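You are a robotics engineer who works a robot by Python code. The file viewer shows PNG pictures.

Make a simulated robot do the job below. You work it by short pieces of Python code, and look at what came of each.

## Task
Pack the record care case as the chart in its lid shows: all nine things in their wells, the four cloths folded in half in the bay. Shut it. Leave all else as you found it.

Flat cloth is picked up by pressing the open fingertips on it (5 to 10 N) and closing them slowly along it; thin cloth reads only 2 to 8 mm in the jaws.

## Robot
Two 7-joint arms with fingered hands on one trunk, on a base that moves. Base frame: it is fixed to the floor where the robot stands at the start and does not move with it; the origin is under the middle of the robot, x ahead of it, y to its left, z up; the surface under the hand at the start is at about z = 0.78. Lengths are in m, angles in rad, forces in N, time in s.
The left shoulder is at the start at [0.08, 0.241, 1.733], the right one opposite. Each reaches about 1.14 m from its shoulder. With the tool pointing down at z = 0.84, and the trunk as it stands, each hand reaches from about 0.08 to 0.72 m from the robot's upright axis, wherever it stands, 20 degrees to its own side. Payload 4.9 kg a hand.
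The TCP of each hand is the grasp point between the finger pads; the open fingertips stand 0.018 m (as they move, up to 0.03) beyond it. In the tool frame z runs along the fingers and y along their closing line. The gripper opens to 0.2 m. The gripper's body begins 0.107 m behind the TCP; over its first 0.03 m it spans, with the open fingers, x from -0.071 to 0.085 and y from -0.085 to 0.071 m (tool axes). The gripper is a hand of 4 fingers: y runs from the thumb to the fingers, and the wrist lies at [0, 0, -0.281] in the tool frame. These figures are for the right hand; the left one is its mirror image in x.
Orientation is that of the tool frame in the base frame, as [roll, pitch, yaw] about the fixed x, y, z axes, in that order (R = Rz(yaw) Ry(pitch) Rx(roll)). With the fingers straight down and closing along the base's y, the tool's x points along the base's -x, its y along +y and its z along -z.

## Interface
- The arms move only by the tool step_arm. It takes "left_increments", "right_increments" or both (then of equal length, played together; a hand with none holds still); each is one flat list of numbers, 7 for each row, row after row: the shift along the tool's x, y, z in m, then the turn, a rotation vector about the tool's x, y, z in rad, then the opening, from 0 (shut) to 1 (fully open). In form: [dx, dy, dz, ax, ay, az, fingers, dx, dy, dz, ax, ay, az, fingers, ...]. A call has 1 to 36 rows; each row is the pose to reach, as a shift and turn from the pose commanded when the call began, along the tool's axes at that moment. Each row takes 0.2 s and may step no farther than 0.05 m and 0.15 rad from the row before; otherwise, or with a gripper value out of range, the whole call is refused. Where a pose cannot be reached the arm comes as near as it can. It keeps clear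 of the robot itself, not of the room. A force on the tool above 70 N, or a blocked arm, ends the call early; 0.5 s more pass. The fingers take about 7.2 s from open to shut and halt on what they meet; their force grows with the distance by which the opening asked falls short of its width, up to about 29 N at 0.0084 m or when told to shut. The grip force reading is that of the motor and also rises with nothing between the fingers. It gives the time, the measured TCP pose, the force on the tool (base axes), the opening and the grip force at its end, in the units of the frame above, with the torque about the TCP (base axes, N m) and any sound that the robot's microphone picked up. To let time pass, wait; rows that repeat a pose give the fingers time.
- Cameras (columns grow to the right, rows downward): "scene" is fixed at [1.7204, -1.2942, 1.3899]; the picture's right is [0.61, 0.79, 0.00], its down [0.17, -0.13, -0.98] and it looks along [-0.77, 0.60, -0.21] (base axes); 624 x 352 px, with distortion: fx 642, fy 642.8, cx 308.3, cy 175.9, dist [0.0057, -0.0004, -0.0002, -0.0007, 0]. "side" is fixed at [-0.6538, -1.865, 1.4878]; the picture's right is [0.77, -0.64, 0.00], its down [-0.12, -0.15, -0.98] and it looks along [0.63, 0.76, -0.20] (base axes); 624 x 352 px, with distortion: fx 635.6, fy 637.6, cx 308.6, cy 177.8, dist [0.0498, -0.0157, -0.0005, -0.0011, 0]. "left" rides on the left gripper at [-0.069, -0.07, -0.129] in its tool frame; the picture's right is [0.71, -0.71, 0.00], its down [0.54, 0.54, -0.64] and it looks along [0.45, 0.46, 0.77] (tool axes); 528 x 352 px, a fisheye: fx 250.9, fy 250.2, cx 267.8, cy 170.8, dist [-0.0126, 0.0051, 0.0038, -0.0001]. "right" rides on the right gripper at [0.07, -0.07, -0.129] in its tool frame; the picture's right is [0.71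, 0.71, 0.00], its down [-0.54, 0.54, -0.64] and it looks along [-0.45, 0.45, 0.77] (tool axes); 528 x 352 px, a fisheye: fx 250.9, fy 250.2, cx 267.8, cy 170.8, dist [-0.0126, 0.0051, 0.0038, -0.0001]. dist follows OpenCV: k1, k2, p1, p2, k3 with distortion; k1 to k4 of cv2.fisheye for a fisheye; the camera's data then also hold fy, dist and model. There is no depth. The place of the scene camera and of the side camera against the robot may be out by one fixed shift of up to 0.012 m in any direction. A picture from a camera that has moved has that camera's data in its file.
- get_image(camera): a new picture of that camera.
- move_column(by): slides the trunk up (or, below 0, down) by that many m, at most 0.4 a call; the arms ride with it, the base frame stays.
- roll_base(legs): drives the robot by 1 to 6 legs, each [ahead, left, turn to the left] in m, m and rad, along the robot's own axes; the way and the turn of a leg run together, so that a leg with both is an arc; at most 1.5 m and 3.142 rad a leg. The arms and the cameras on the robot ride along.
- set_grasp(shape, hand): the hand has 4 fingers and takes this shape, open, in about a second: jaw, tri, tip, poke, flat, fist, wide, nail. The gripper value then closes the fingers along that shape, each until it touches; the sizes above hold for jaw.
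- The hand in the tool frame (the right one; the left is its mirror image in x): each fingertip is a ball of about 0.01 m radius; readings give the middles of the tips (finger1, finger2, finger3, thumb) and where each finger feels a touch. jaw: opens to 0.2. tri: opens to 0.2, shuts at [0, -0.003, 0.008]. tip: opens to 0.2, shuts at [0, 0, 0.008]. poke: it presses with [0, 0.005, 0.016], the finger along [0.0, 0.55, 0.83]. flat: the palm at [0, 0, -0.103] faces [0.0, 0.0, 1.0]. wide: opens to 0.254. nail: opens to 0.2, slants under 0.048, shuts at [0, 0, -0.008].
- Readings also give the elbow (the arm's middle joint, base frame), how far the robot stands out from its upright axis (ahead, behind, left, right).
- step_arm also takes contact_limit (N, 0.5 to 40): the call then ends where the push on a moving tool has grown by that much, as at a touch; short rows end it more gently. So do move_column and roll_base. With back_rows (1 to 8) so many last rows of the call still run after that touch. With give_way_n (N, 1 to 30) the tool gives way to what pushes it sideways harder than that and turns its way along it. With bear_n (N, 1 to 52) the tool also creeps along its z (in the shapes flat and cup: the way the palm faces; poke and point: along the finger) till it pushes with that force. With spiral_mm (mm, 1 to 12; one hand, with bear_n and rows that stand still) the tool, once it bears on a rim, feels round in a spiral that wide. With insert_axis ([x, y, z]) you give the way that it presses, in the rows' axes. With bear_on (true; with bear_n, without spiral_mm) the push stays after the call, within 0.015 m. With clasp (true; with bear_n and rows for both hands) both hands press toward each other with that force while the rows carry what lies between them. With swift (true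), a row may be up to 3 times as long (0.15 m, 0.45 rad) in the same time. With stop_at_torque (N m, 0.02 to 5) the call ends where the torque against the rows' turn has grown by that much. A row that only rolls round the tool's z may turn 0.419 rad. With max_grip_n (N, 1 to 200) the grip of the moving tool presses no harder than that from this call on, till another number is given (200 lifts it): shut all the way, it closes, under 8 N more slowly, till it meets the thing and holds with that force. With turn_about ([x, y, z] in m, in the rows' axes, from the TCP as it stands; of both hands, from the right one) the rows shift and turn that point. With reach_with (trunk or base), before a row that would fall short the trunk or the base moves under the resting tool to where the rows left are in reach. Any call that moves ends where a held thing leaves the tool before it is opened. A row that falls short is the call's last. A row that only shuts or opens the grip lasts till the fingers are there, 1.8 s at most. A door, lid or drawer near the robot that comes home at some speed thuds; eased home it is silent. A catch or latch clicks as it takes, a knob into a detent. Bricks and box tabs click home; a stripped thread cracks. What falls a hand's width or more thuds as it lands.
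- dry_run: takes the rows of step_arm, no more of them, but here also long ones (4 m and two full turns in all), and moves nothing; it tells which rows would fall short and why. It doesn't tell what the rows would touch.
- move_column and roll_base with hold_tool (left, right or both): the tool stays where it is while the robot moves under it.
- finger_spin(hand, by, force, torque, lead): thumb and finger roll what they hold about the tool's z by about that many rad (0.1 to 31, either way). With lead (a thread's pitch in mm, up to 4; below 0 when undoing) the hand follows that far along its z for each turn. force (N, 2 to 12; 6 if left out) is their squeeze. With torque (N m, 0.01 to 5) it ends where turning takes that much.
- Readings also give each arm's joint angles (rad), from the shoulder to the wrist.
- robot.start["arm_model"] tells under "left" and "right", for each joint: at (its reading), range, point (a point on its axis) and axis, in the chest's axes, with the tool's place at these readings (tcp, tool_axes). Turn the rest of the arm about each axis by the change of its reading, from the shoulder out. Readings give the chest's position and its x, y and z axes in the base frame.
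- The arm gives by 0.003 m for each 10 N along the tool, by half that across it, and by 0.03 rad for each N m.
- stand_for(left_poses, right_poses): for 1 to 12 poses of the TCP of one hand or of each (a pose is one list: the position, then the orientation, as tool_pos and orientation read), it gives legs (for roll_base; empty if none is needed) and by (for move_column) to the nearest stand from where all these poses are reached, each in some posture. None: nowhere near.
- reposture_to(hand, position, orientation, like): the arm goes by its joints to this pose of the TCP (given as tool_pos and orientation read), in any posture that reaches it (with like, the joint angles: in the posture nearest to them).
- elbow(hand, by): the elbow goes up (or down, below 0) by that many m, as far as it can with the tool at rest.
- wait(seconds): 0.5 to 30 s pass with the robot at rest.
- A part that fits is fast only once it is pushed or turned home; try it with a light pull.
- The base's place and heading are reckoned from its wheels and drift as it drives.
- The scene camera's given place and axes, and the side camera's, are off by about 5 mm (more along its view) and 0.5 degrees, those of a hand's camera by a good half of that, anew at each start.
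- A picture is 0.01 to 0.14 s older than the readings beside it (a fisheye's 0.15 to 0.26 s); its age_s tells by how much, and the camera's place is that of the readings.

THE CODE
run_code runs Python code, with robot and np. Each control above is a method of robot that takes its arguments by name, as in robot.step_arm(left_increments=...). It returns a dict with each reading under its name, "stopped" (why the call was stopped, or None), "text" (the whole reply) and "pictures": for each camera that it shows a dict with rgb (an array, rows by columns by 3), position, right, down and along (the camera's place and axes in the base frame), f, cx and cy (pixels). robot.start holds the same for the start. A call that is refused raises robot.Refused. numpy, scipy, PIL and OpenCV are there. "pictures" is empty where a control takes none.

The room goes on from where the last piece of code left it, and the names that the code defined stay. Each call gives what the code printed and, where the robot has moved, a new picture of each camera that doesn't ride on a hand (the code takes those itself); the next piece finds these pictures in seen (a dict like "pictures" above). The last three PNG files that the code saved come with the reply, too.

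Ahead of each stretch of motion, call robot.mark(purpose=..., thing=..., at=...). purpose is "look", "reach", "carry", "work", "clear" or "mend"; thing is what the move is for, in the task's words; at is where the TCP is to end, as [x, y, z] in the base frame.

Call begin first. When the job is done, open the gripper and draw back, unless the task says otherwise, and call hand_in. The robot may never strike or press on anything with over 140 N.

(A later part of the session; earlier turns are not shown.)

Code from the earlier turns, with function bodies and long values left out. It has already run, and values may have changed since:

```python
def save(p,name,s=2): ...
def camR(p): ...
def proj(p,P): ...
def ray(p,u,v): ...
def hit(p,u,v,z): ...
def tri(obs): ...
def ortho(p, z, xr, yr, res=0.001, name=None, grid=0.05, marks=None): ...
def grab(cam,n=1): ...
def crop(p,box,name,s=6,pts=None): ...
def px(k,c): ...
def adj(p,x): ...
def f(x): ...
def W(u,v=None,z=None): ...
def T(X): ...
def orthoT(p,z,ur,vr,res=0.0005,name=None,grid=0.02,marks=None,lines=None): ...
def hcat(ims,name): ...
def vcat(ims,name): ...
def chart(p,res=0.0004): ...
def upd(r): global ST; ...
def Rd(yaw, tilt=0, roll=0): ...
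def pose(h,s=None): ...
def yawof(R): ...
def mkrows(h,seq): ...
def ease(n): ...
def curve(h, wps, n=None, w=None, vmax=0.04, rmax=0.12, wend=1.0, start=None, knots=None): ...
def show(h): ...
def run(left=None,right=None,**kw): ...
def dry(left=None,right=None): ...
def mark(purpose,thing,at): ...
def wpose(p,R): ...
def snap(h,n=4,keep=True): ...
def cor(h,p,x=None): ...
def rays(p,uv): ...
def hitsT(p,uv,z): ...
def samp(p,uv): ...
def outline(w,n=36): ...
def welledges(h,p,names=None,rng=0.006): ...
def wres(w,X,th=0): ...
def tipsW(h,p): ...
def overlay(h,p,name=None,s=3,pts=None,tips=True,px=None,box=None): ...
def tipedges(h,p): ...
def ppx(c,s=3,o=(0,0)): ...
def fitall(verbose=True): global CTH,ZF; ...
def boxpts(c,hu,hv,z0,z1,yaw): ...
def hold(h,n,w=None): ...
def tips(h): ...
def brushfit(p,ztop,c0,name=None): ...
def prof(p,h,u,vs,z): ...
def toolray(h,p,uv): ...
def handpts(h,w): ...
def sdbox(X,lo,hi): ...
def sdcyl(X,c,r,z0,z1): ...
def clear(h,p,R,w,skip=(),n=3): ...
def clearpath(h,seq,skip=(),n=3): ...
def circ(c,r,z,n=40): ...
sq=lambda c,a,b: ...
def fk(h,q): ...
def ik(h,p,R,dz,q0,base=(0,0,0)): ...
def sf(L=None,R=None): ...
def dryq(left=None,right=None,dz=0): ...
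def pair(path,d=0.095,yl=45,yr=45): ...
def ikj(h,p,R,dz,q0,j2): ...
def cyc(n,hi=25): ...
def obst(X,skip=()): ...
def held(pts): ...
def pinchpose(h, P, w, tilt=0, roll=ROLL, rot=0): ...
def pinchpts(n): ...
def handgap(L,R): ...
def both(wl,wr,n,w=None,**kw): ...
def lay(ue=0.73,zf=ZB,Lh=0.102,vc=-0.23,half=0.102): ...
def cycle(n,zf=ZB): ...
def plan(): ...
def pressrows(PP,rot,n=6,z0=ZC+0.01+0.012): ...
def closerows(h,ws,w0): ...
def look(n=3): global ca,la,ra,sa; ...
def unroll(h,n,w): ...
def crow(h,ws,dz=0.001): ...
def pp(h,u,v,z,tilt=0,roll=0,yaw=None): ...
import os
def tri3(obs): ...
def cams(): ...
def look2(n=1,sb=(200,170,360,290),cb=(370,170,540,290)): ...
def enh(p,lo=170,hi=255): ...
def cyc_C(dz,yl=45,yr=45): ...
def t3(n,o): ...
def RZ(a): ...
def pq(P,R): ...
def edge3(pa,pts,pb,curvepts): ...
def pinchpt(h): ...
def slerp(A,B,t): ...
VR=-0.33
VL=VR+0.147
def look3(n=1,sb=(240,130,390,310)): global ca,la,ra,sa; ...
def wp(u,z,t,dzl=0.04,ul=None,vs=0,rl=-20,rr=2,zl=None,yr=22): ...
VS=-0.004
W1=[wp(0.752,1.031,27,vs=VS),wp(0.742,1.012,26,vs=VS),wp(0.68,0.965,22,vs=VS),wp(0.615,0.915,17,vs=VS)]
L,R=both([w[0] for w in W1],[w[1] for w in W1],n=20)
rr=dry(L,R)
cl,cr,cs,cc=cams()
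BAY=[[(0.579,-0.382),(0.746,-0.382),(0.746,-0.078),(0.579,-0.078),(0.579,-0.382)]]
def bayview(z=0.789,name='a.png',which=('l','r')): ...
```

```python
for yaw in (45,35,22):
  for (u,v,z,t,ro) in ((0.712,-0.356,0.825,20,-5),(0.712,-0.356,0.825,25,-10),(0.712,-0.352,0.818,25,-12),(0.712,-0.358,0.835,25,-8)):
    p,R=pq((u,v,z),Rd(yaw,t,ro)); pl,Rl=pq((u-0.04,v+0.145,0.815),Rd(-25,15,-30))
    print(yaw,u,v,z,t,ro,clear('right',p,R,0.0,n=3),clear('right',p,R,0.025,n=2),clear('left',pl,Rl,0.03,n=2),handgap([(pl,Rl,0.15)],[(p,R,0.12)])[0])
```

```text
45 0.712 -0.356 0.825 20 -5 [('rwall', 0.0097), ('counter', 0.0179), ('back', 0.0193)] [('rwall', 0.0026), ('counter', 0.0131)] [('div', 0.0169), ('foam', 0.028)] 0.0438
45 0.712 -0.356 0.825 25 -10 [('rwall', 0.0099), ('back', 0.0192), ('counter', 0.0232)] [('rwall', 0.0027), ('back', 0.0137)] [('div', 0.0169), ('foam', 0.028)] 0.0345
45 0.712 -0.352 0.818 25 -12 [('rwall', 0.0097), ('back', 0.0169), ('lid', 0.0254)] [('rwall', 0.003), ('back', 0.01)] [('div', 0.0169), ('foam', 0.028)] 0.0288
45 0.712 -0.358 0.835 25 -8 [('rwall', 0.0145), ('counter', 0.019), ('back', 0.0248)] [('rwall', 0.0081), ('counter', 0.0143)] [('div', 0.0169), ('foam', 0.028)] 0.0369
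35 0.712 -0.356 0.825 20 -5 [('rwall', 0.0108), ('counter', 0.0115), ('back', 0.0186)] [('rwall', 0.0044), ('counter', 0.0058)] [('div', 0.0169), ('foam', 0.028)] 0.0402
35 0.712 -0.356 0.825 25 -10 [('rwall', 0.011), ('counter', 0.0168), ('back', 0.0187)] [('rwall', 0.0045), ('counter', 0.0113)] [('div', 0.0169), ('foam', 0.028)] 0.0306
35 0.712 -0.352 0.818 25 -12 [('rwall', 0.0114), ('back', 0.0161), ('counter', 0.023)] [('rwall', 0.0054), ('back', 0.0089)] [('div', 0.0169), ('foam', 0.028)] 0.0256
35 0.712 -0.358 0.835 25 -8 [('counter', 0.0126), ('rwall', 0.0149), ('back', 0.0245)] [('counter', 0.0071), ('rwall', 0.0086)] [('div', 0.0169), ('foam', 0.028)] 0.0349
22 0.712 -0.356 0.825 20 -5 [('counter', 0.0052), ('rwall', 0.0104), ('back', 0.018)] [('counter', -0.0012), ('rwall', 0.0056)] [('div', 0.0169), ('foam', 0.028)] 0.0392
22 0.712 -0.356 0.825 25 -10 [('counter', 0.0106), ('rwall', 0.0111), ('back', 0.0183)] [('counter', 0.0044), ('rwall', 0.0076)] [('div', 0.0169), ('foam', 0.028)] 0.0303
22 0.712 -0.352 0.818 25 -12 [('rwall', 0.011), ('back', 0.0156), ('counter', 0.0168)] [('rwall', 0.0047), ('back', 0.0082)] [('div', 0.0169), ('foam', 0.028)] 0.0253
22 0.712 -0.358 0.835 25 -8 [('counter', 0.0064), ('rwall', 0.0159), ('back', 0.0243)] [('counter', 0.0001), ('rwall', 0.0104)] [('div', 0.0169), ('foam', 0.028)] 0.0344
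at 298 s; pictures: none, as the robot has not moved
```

```python
wr=[pq((0.632,-0.342,0.898),Rd(30,18,-2)),pq((0.676,-0.351,0.866),Rd(40,22,-7)),pq((0.711,-0.354,0.827),Rd(45,24,-10))]
wl=[pq((0.624,-0.196,0.862),Rd(-25,15,-24)),pq((0.646,-0.206,0.840),Rd(-25,14,-28)),pq((0.666,-0.210,0.815),Rd(-25,13,-30))]
kn=[0,0.25,0.63,1]
L,R=both(wl,wr,n=12,knots=kn)
print(len(L),handgap(L,R),max(np.linalg.norm((a[0]+a[1]@[0,0,.008])-(b[0]+b[1]@[0,0,.008])) for a,b in zip(L,R))); clearpath('right',R); clearpath('left',L); rr=dry(L,R)
mark('work','white cloth',(0.69,-0.28,0.825))
if 'every row is in reach' in rr['text']:
    r=run(L,R); r=upd(robot.wait(seconds=0.5)); look3(sb=(240,190,390,310))
```

```text
12 (0.0334, 9) 0.15181734275325143
clear [('rwall', (0.0128, 11)), ('back', (0.0209, 11)), ('counter', (0.023, 8))]
clear [('rinse', (0.0181, 4)), ('div', (0.0211, 11)), ('wash', (0.0291, 2))]
every row is in reach
left fingertips at the last pose, as now bent (base frame): [[0.573, -0.409, 0.821], [0.577, -0.397, 0.817], [0.561, -0.394, 0.811], [0.56, -0.411, 0.821]]
right fingertips at the last pose, as now bent (base frame): [[0.558, -0.561, 0.819], [0.563, -0.549, 0.819], [0.576, -0.552, 0.823], [0.57, -0.564, 0.826]]
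t 304.5 stopped: None ["left joints allow a turn about the tool's z of: [4.712, -2.443]", "right joints allow a turn about the tool's z of: [5.411, -0.349]"]
left T [ 0.6635 -0.206   0.822 ] yaw -23.8 z [ 0.19  -0.502 -0.844] w 0.0133 gf 20.1 F [-0.1 -1.6  1.6] tq [ 0.58 -0.02  0.21] q [-0.958, 0.583, 0.323, 0.916, 0.278, -1.108, 1.33]
right T [ 0.7073 -0.3529  0.8332] yaw 44.7 z [ 0.395 -0.178 -0.902] w 0.0 gf 19.8 F [ 0.   1.3 -0.6] tq [-0.14 -0.02 -0.19] q [-0.328, -0.003, 0.855, 1.778, -0.089, -1.335, -2.527]
at 305 s; pictures: scene, side, a.png, b.png, c.png
```

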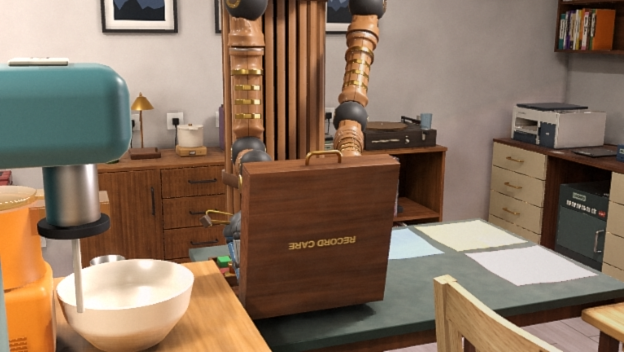

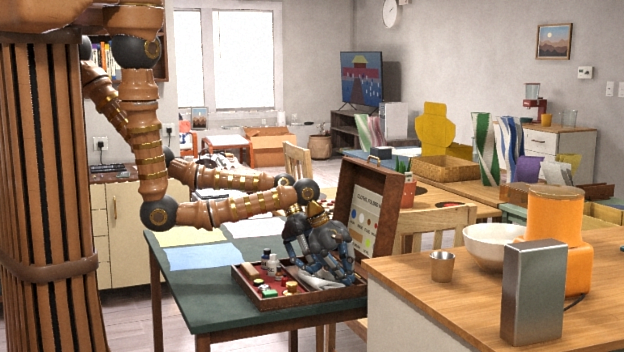

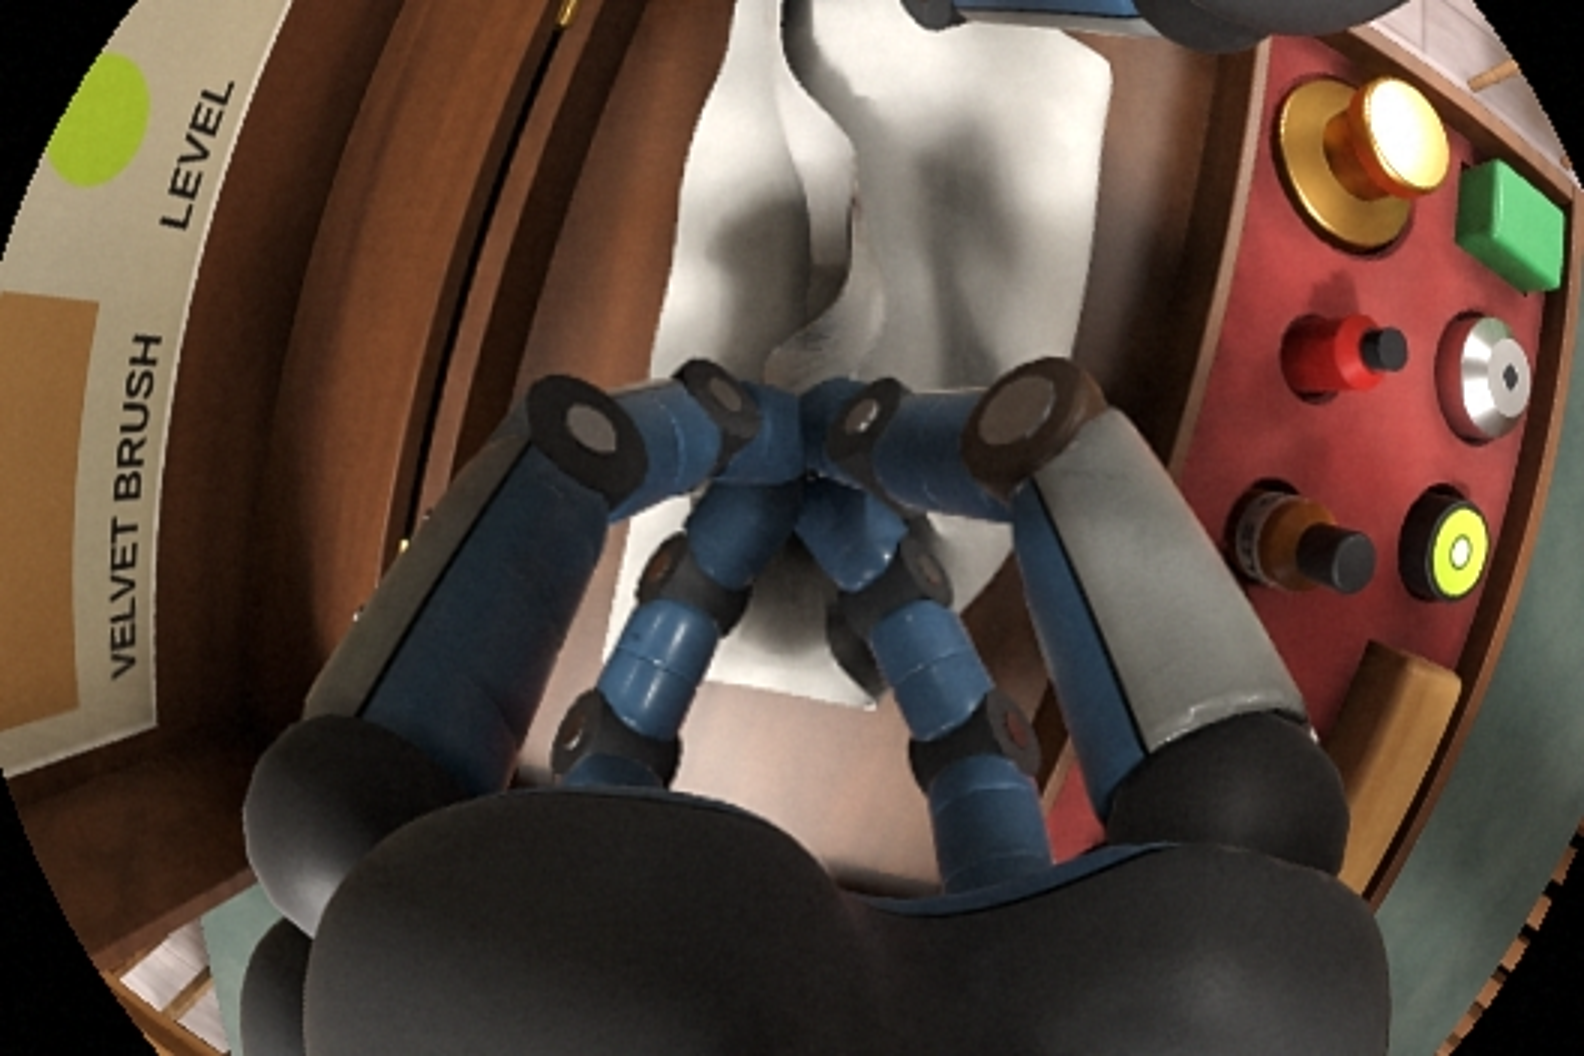

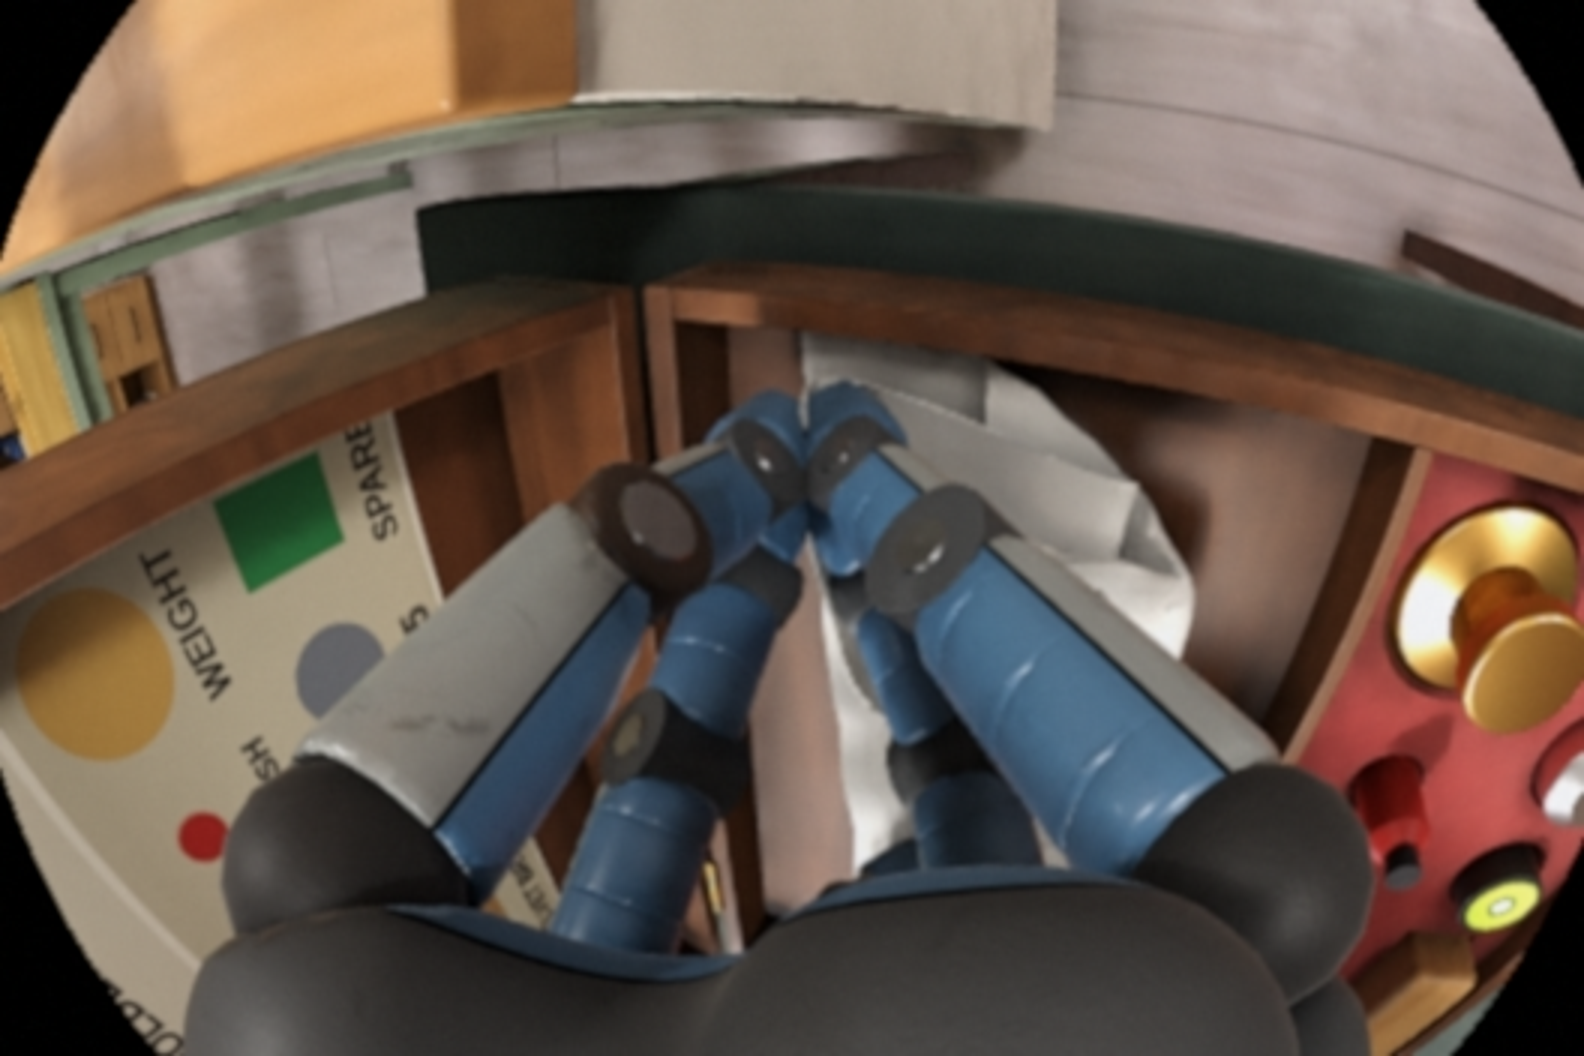

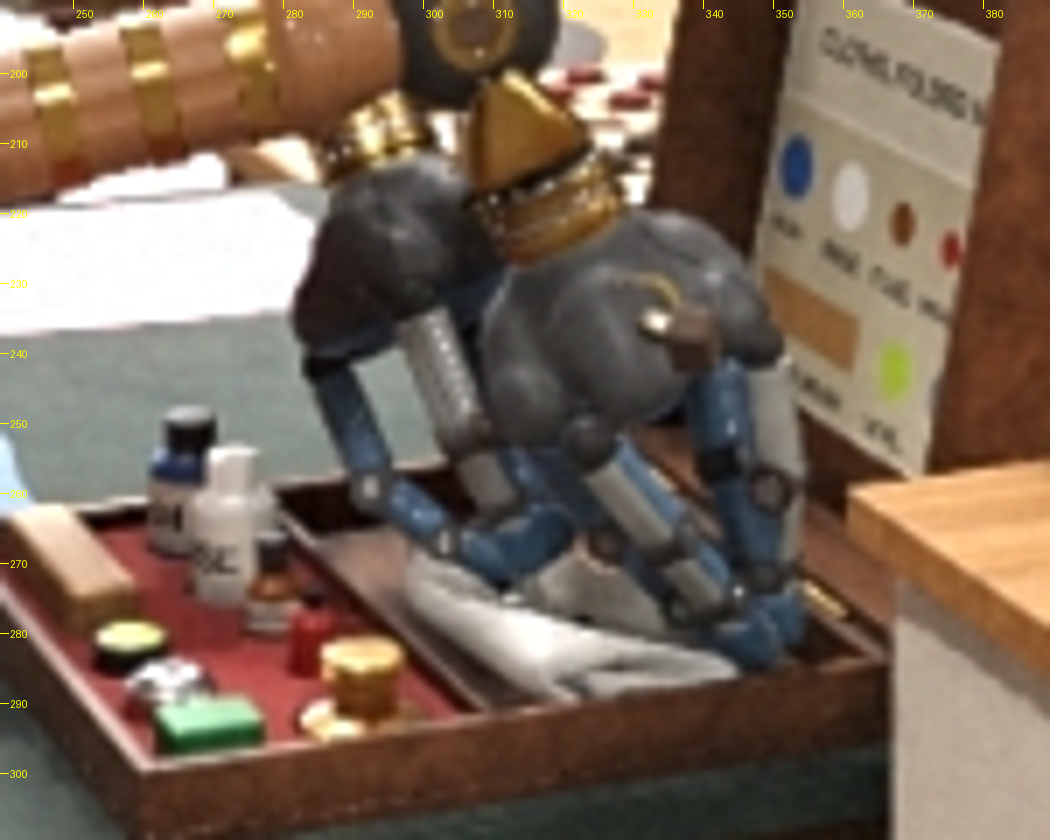

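```python
pl,Rl=pose('left'); pr,Rr=pose('right')
# small forward nudge while opening, then rise
L=[(pl+[0.006,0,-0.002],Rl,0),(pl+[0.010,0.002,-0.002],Rl,0.015/0.2),(pl+[0.010,0.004,0.0],Rl,0.03/0.2),(pl+[0.010,0.004,0.0],Rl,0.036/0.2)]
R=[(pr+[0.003,0,-0.001],Rr,0),(pr+[0.005,0,-0.001],Rr,0.012/0.2),(pr+[0.005,0,0.001],Rr,0.022/0.2),(pr+[0.005,0,0.001],Rr,0.024/0.2)]
clearpath('right',R); clearpath('left',L)
mark('clear','white cloth',(0.69,-0.28,0.83))
r=run(L,R)
wl=[pq((0.678,-0.195,0.86),Rd(-25,14,-26)),pq((0.66,-0.14,0.93),Rd(-20,18,-15))]
wr=[pq((0.715,-0.353,0.865),Rd(45,24,-10)),pq((0.67,-0.34,0.94),Rd(45,24,0))]
L=curve('left',wl,n=8,w=0.055); R=curve('right',wr,n=8,w=0.03)
print(len(L),len(R),handgap(L,R)); clearpath('right',R); clearpath('left',L); rr=dry(L,R)
mark('clear','white cloth',(0.665,-0.24,0.935))
r=run(L,R); r=upd(robot.wait(seconds=0.5)); look3(sb=(240,190,390,310))
```

```text
clear [('rwall', (0.0055, 3)), ('back', (0.0122, 3)), ('lid', (0.0179, 3))]
clear [('div', (0.0206, 3)), ('foam', (0.0316, 3)), ('back', (0.0374, 3))]
t 307.0 stopped: None ["left joints allow a turn about the tool's z of: [4.538, -1.92]", "right joints allow a turn about the tool's z of: [5.934, -0.349]"]
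left T [ 0.6744 -0.2023  0.822 ] yaw -23.8 z [ 0.19  -0.502 -0.844] w 0.0357 gf 0.3 F [ 0.8 -1.5  0.7] tq [0.6  0.07 0.01] q [-0.939, 0.609, 0.323, 0.873, 0.279, -1.096, 1.309]
right T [ 0.7126 -0.3533  0.834 ] yaw 44.7 z [ 0.395 -0.178 -0.902] w 0.0259 gf 0.0 F [ 0.   1.6 -0.7] tq [-0.32 -0.09 -0.26] q [-0.321, 0.014, 0.86, 1.768, -0.098, -1.335, -2.539]
8 8 (0.035, 1)
clear [('rwall', (0.0115, 0)), ('back', (0.0188, 0)), ('counter', (0.0201, 0))]
clear [('div', (0.0277, 0)), ('foam', (0.0397, 0)), ('back', (0.0405, 0))]
every row is in reach
left fingertips at the last pose, as now bent (base frame): [[0.604, -0.353, 0.941], [0.602, -0.316, 0.926], [0.563, -0.321, 0.919], [0.565, -0.358, 0.933]]
right fingertips at the last pose, as now bent (base frame): [[0.514, -0.541, 0.934], [0.523, -0.511, 0.934], [0.55, -0.52, 0.947], [0.541, -0.549, 0.947]]
t 309.0 stopped: None ["left joints allow a turn about the tool's z of: [5.76, -1.92]", "right joints allow a turn about the tool's z of: [5.585, -0.349]"]
left T [ 0.6567 -0.1378  0.9374] yaw -20.8 z [ 0.301 -0.26  -0.917] w 0.0542 gf 0.0 F [ 0.9 -0.8  1.3] tq [0.37 0.22 0.17] q [-0.998, 0.489, 0.257, 1.391, -0.01, -1.468, 1.611]
right T [ 0.666  -0.3397  0.9478] yaw 48.0 z [ 0.409 -0.005 -0.912] w 0.0308 gf 0.0 F [ 0.7  1.4 -0.4] tq [-0.14  0.13 -0.32] q [-0.255, -0.019, 0.881, 2.082, 0.134, -1.66, -2.632]
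at 310 s; pictures: scene, side, a.png, b.png, c.png
```

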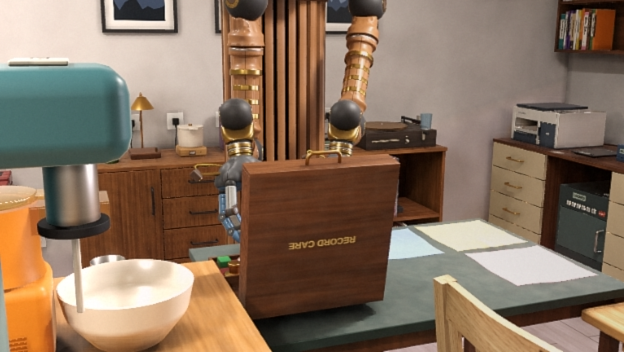

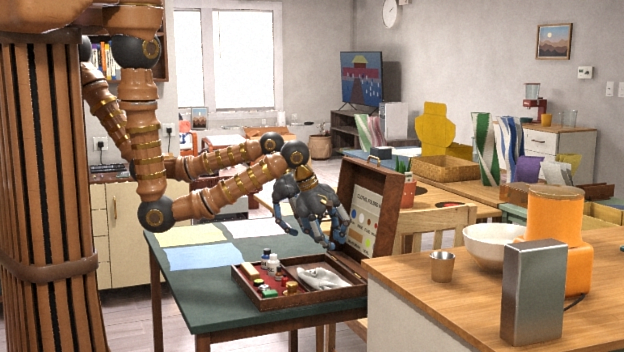

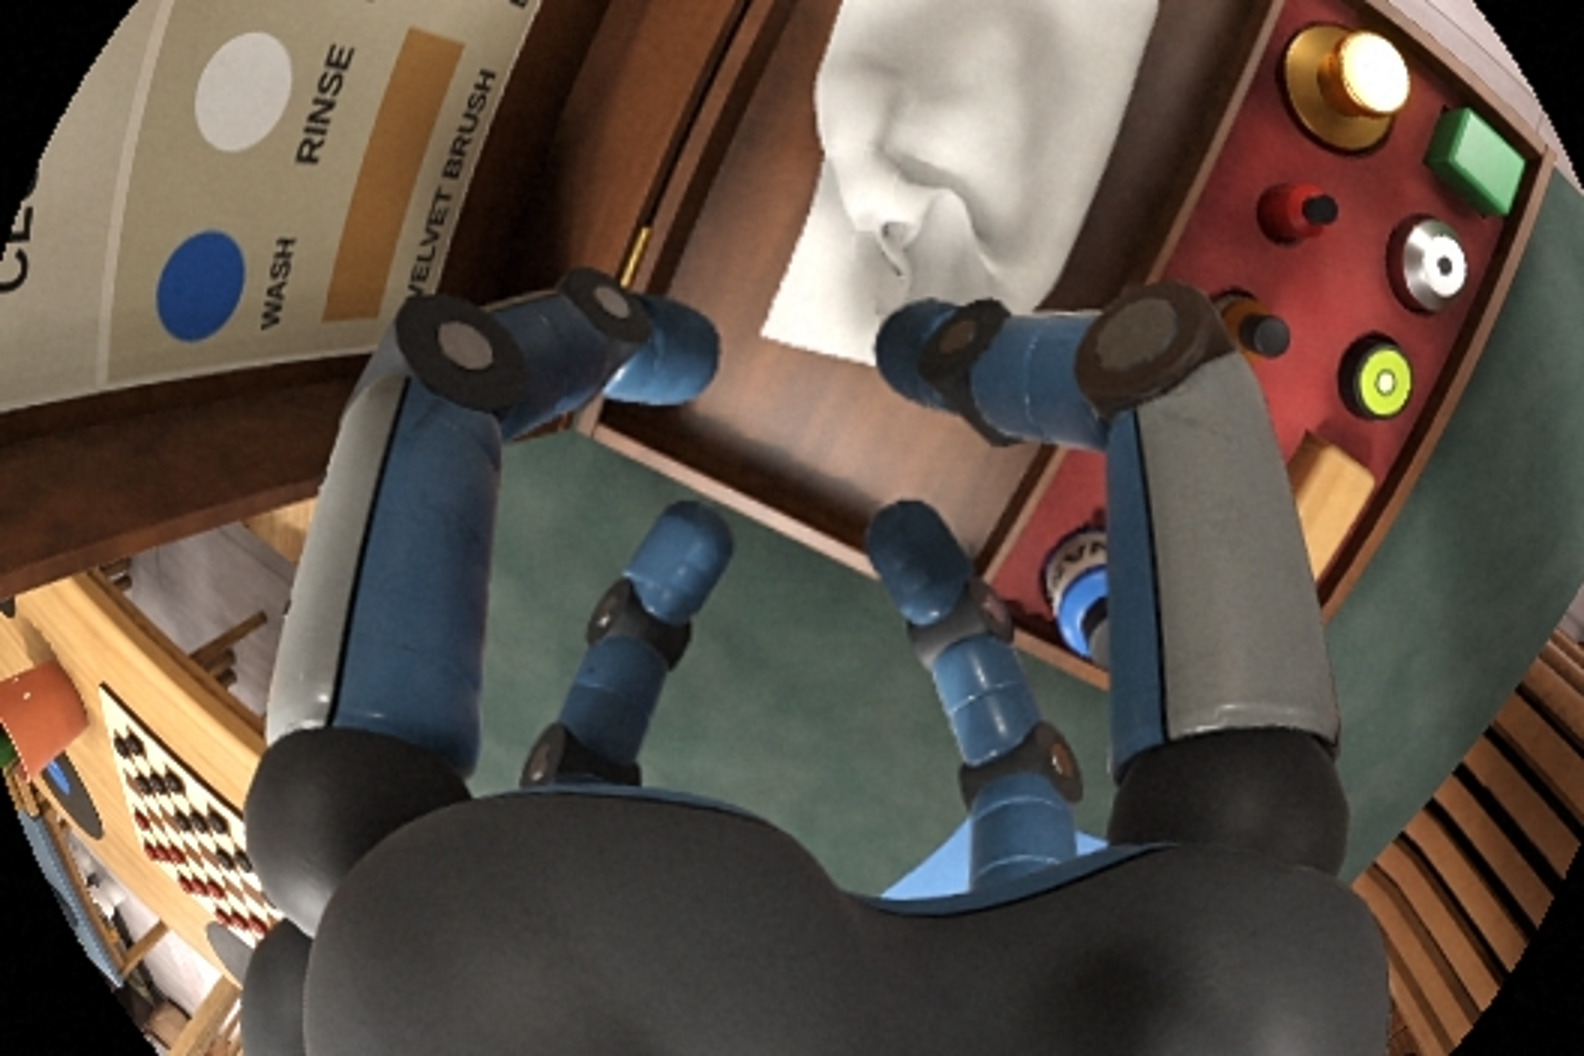

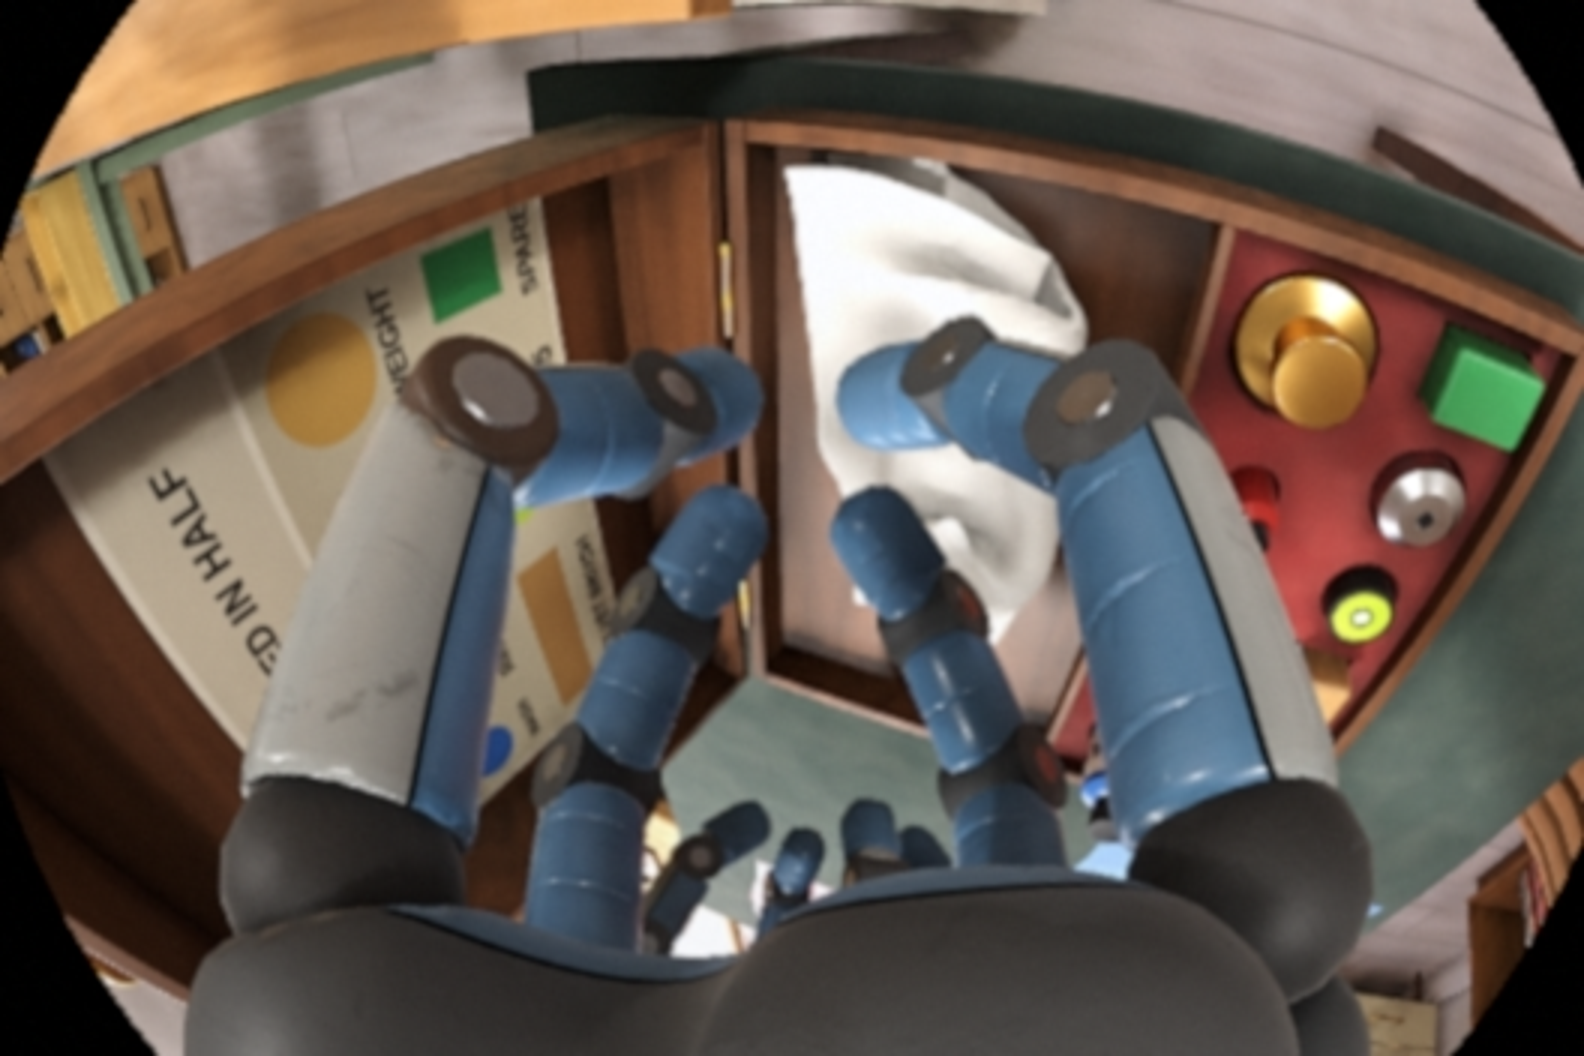

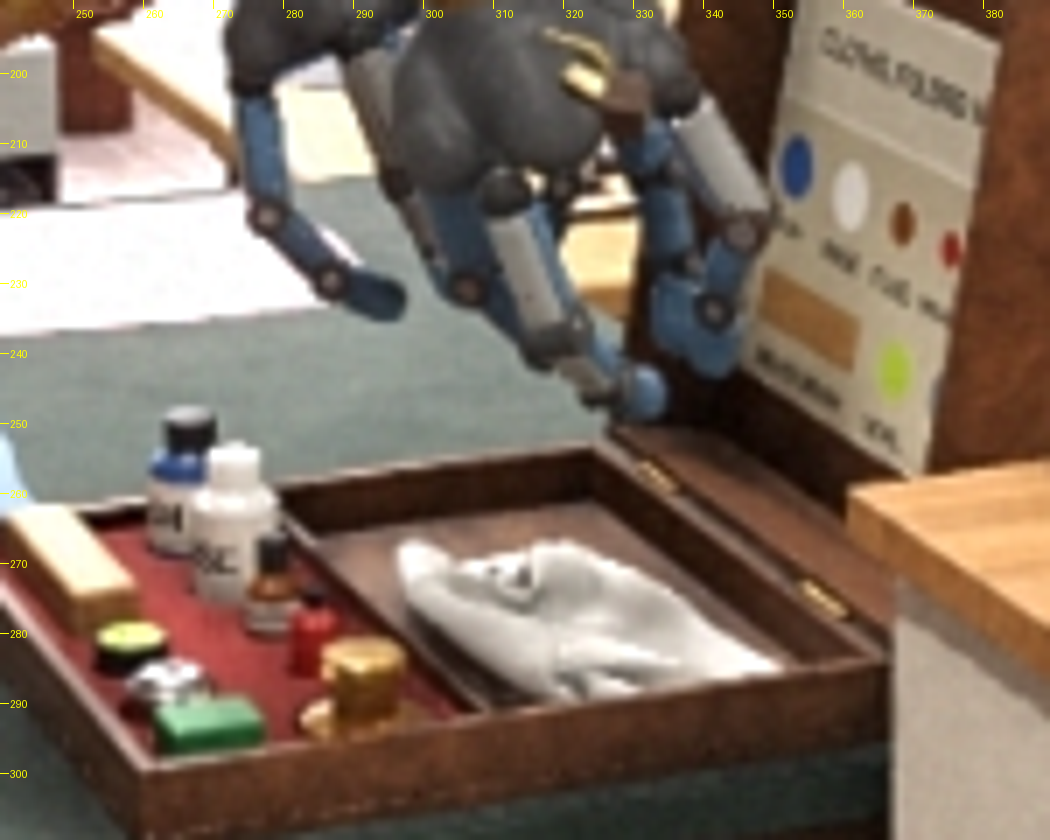

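```python
look3(n=3,sb=(280,250,370,300)); bayview(0.795)
crop(la,(240,0,400,140),'b.png',8)
crop(sa,(285,255,365,298),'c.png',14)
```

```text
at 310 s; pictures: a.png, b.png, c.png
```

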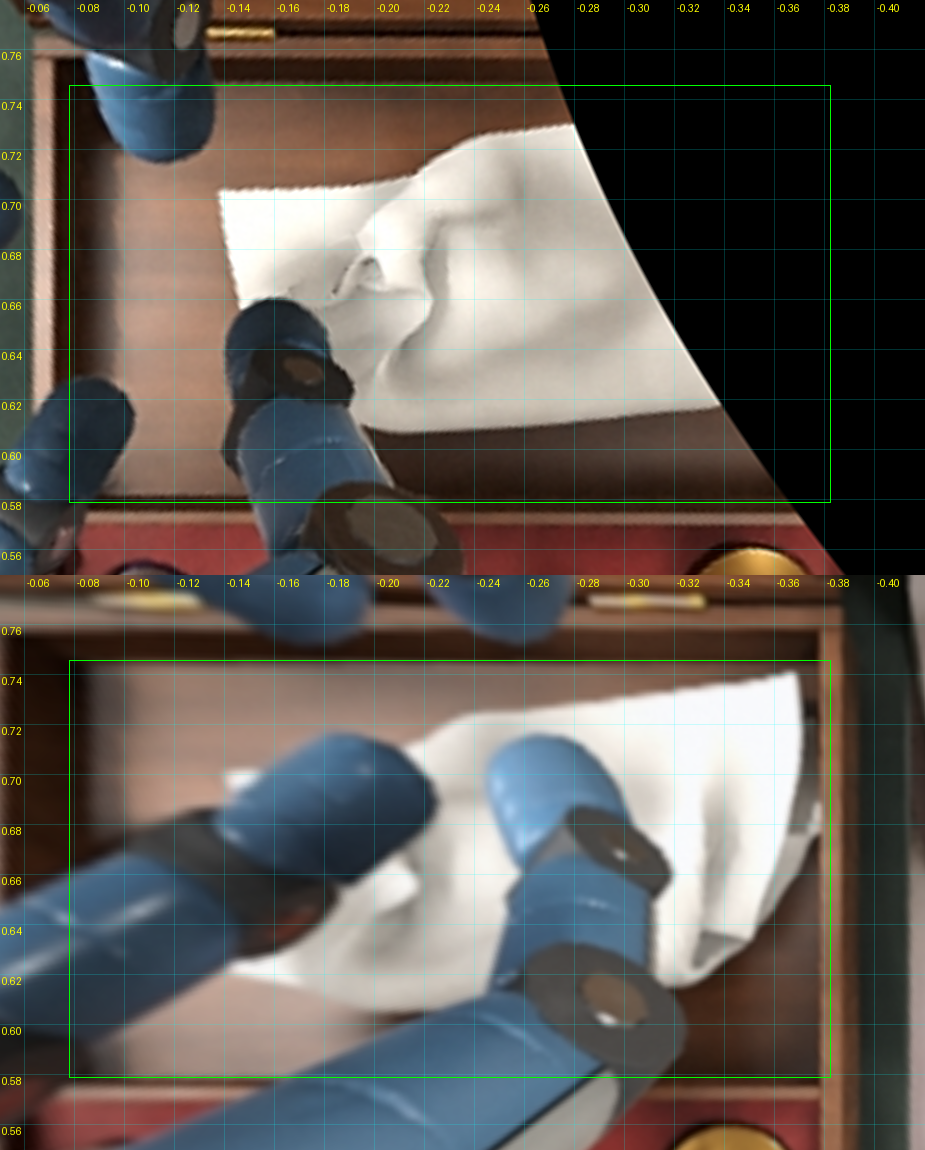

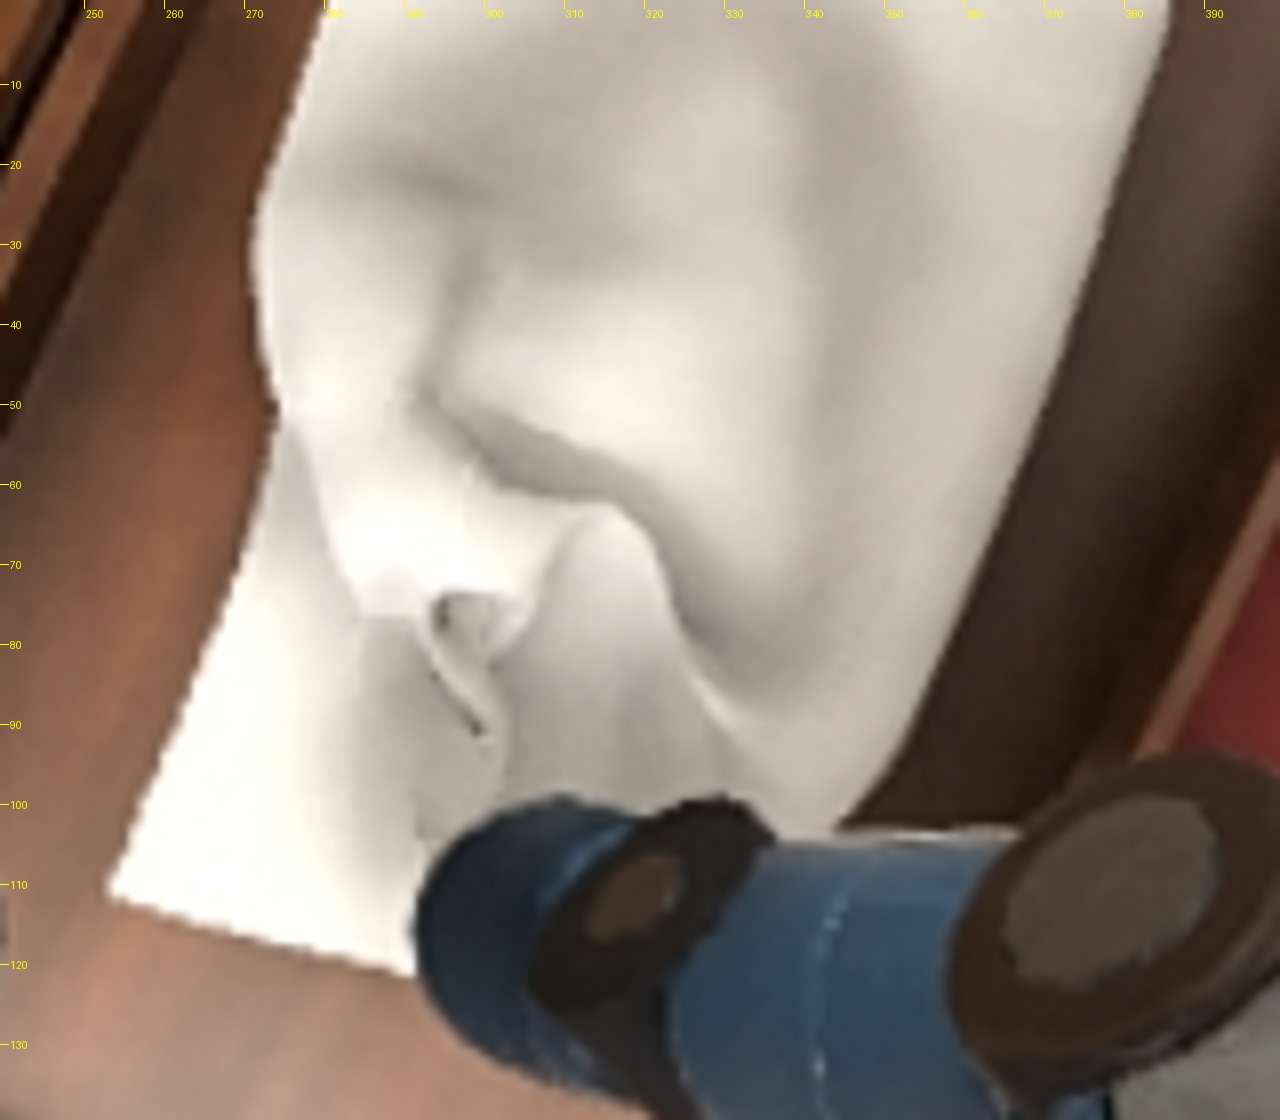

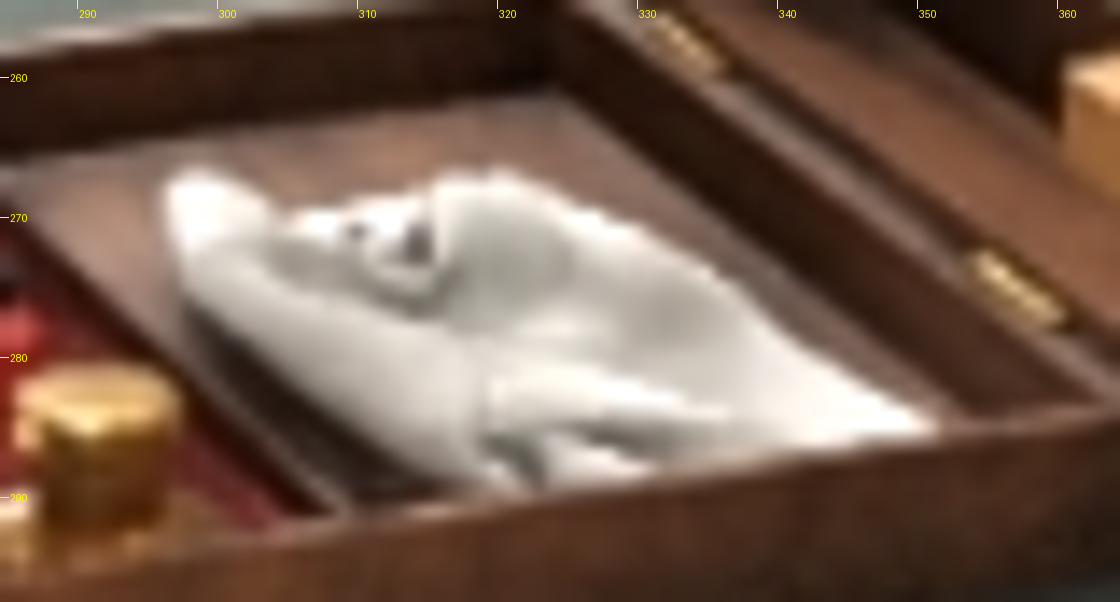

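```python
wl=[pq((0.662,-0.15,0.885),Rd(10,8,-10)),pq((0.668,-0.168,0.85),Rd(25,5,-8))]
L=curve('left',wl,n=7,w=0.06)
print(len(L),handgap(L,hold('right',len(L)))); clearpath('left',L); rr=dry(L,None)
mark('mend','white cloth',wl[-1][0])
if 'every row is in reach' in rr['text']:
    r=run(L,None); r=upd(robot.wait(seconds=0.5)); look3(n=3,sb=(280,230,370,300))
    crop(la,(190,40,400,220),'b.png',7)
```

```text
13 (0.0631, 12)
clear [('back', (0.0462, 12)), ('lid', (0.0505, 12)), ('lwall', (0.0508, 12))]
every row is in reach
left fingertips at the last pose, as now bent (base frame): [[0.62, -0.362, 0.851], [0.579, -0.329, 0.843], [0.547, -0.37, 0.849], [0.588, -0.402, 0.856]]
t 312.5 stopped: None ["left joints allow a turn about the tool's z of: [5.76, -0.698]"]
left T [ 0.6678 -0.1672  0.8585] yaw 24.7 z [ 0.086 -0.138 -0.987] w 0.0592 gf 0.1 F [ 0.3 -0.4  1.6] tq [0.14 0.21 0.09] q [-1.028, 0.763, 0.431, 0.813, -0.199, -1.391, 2.396]
at 313 s; pictures: scene, side, a.png, c.png, b.png
```

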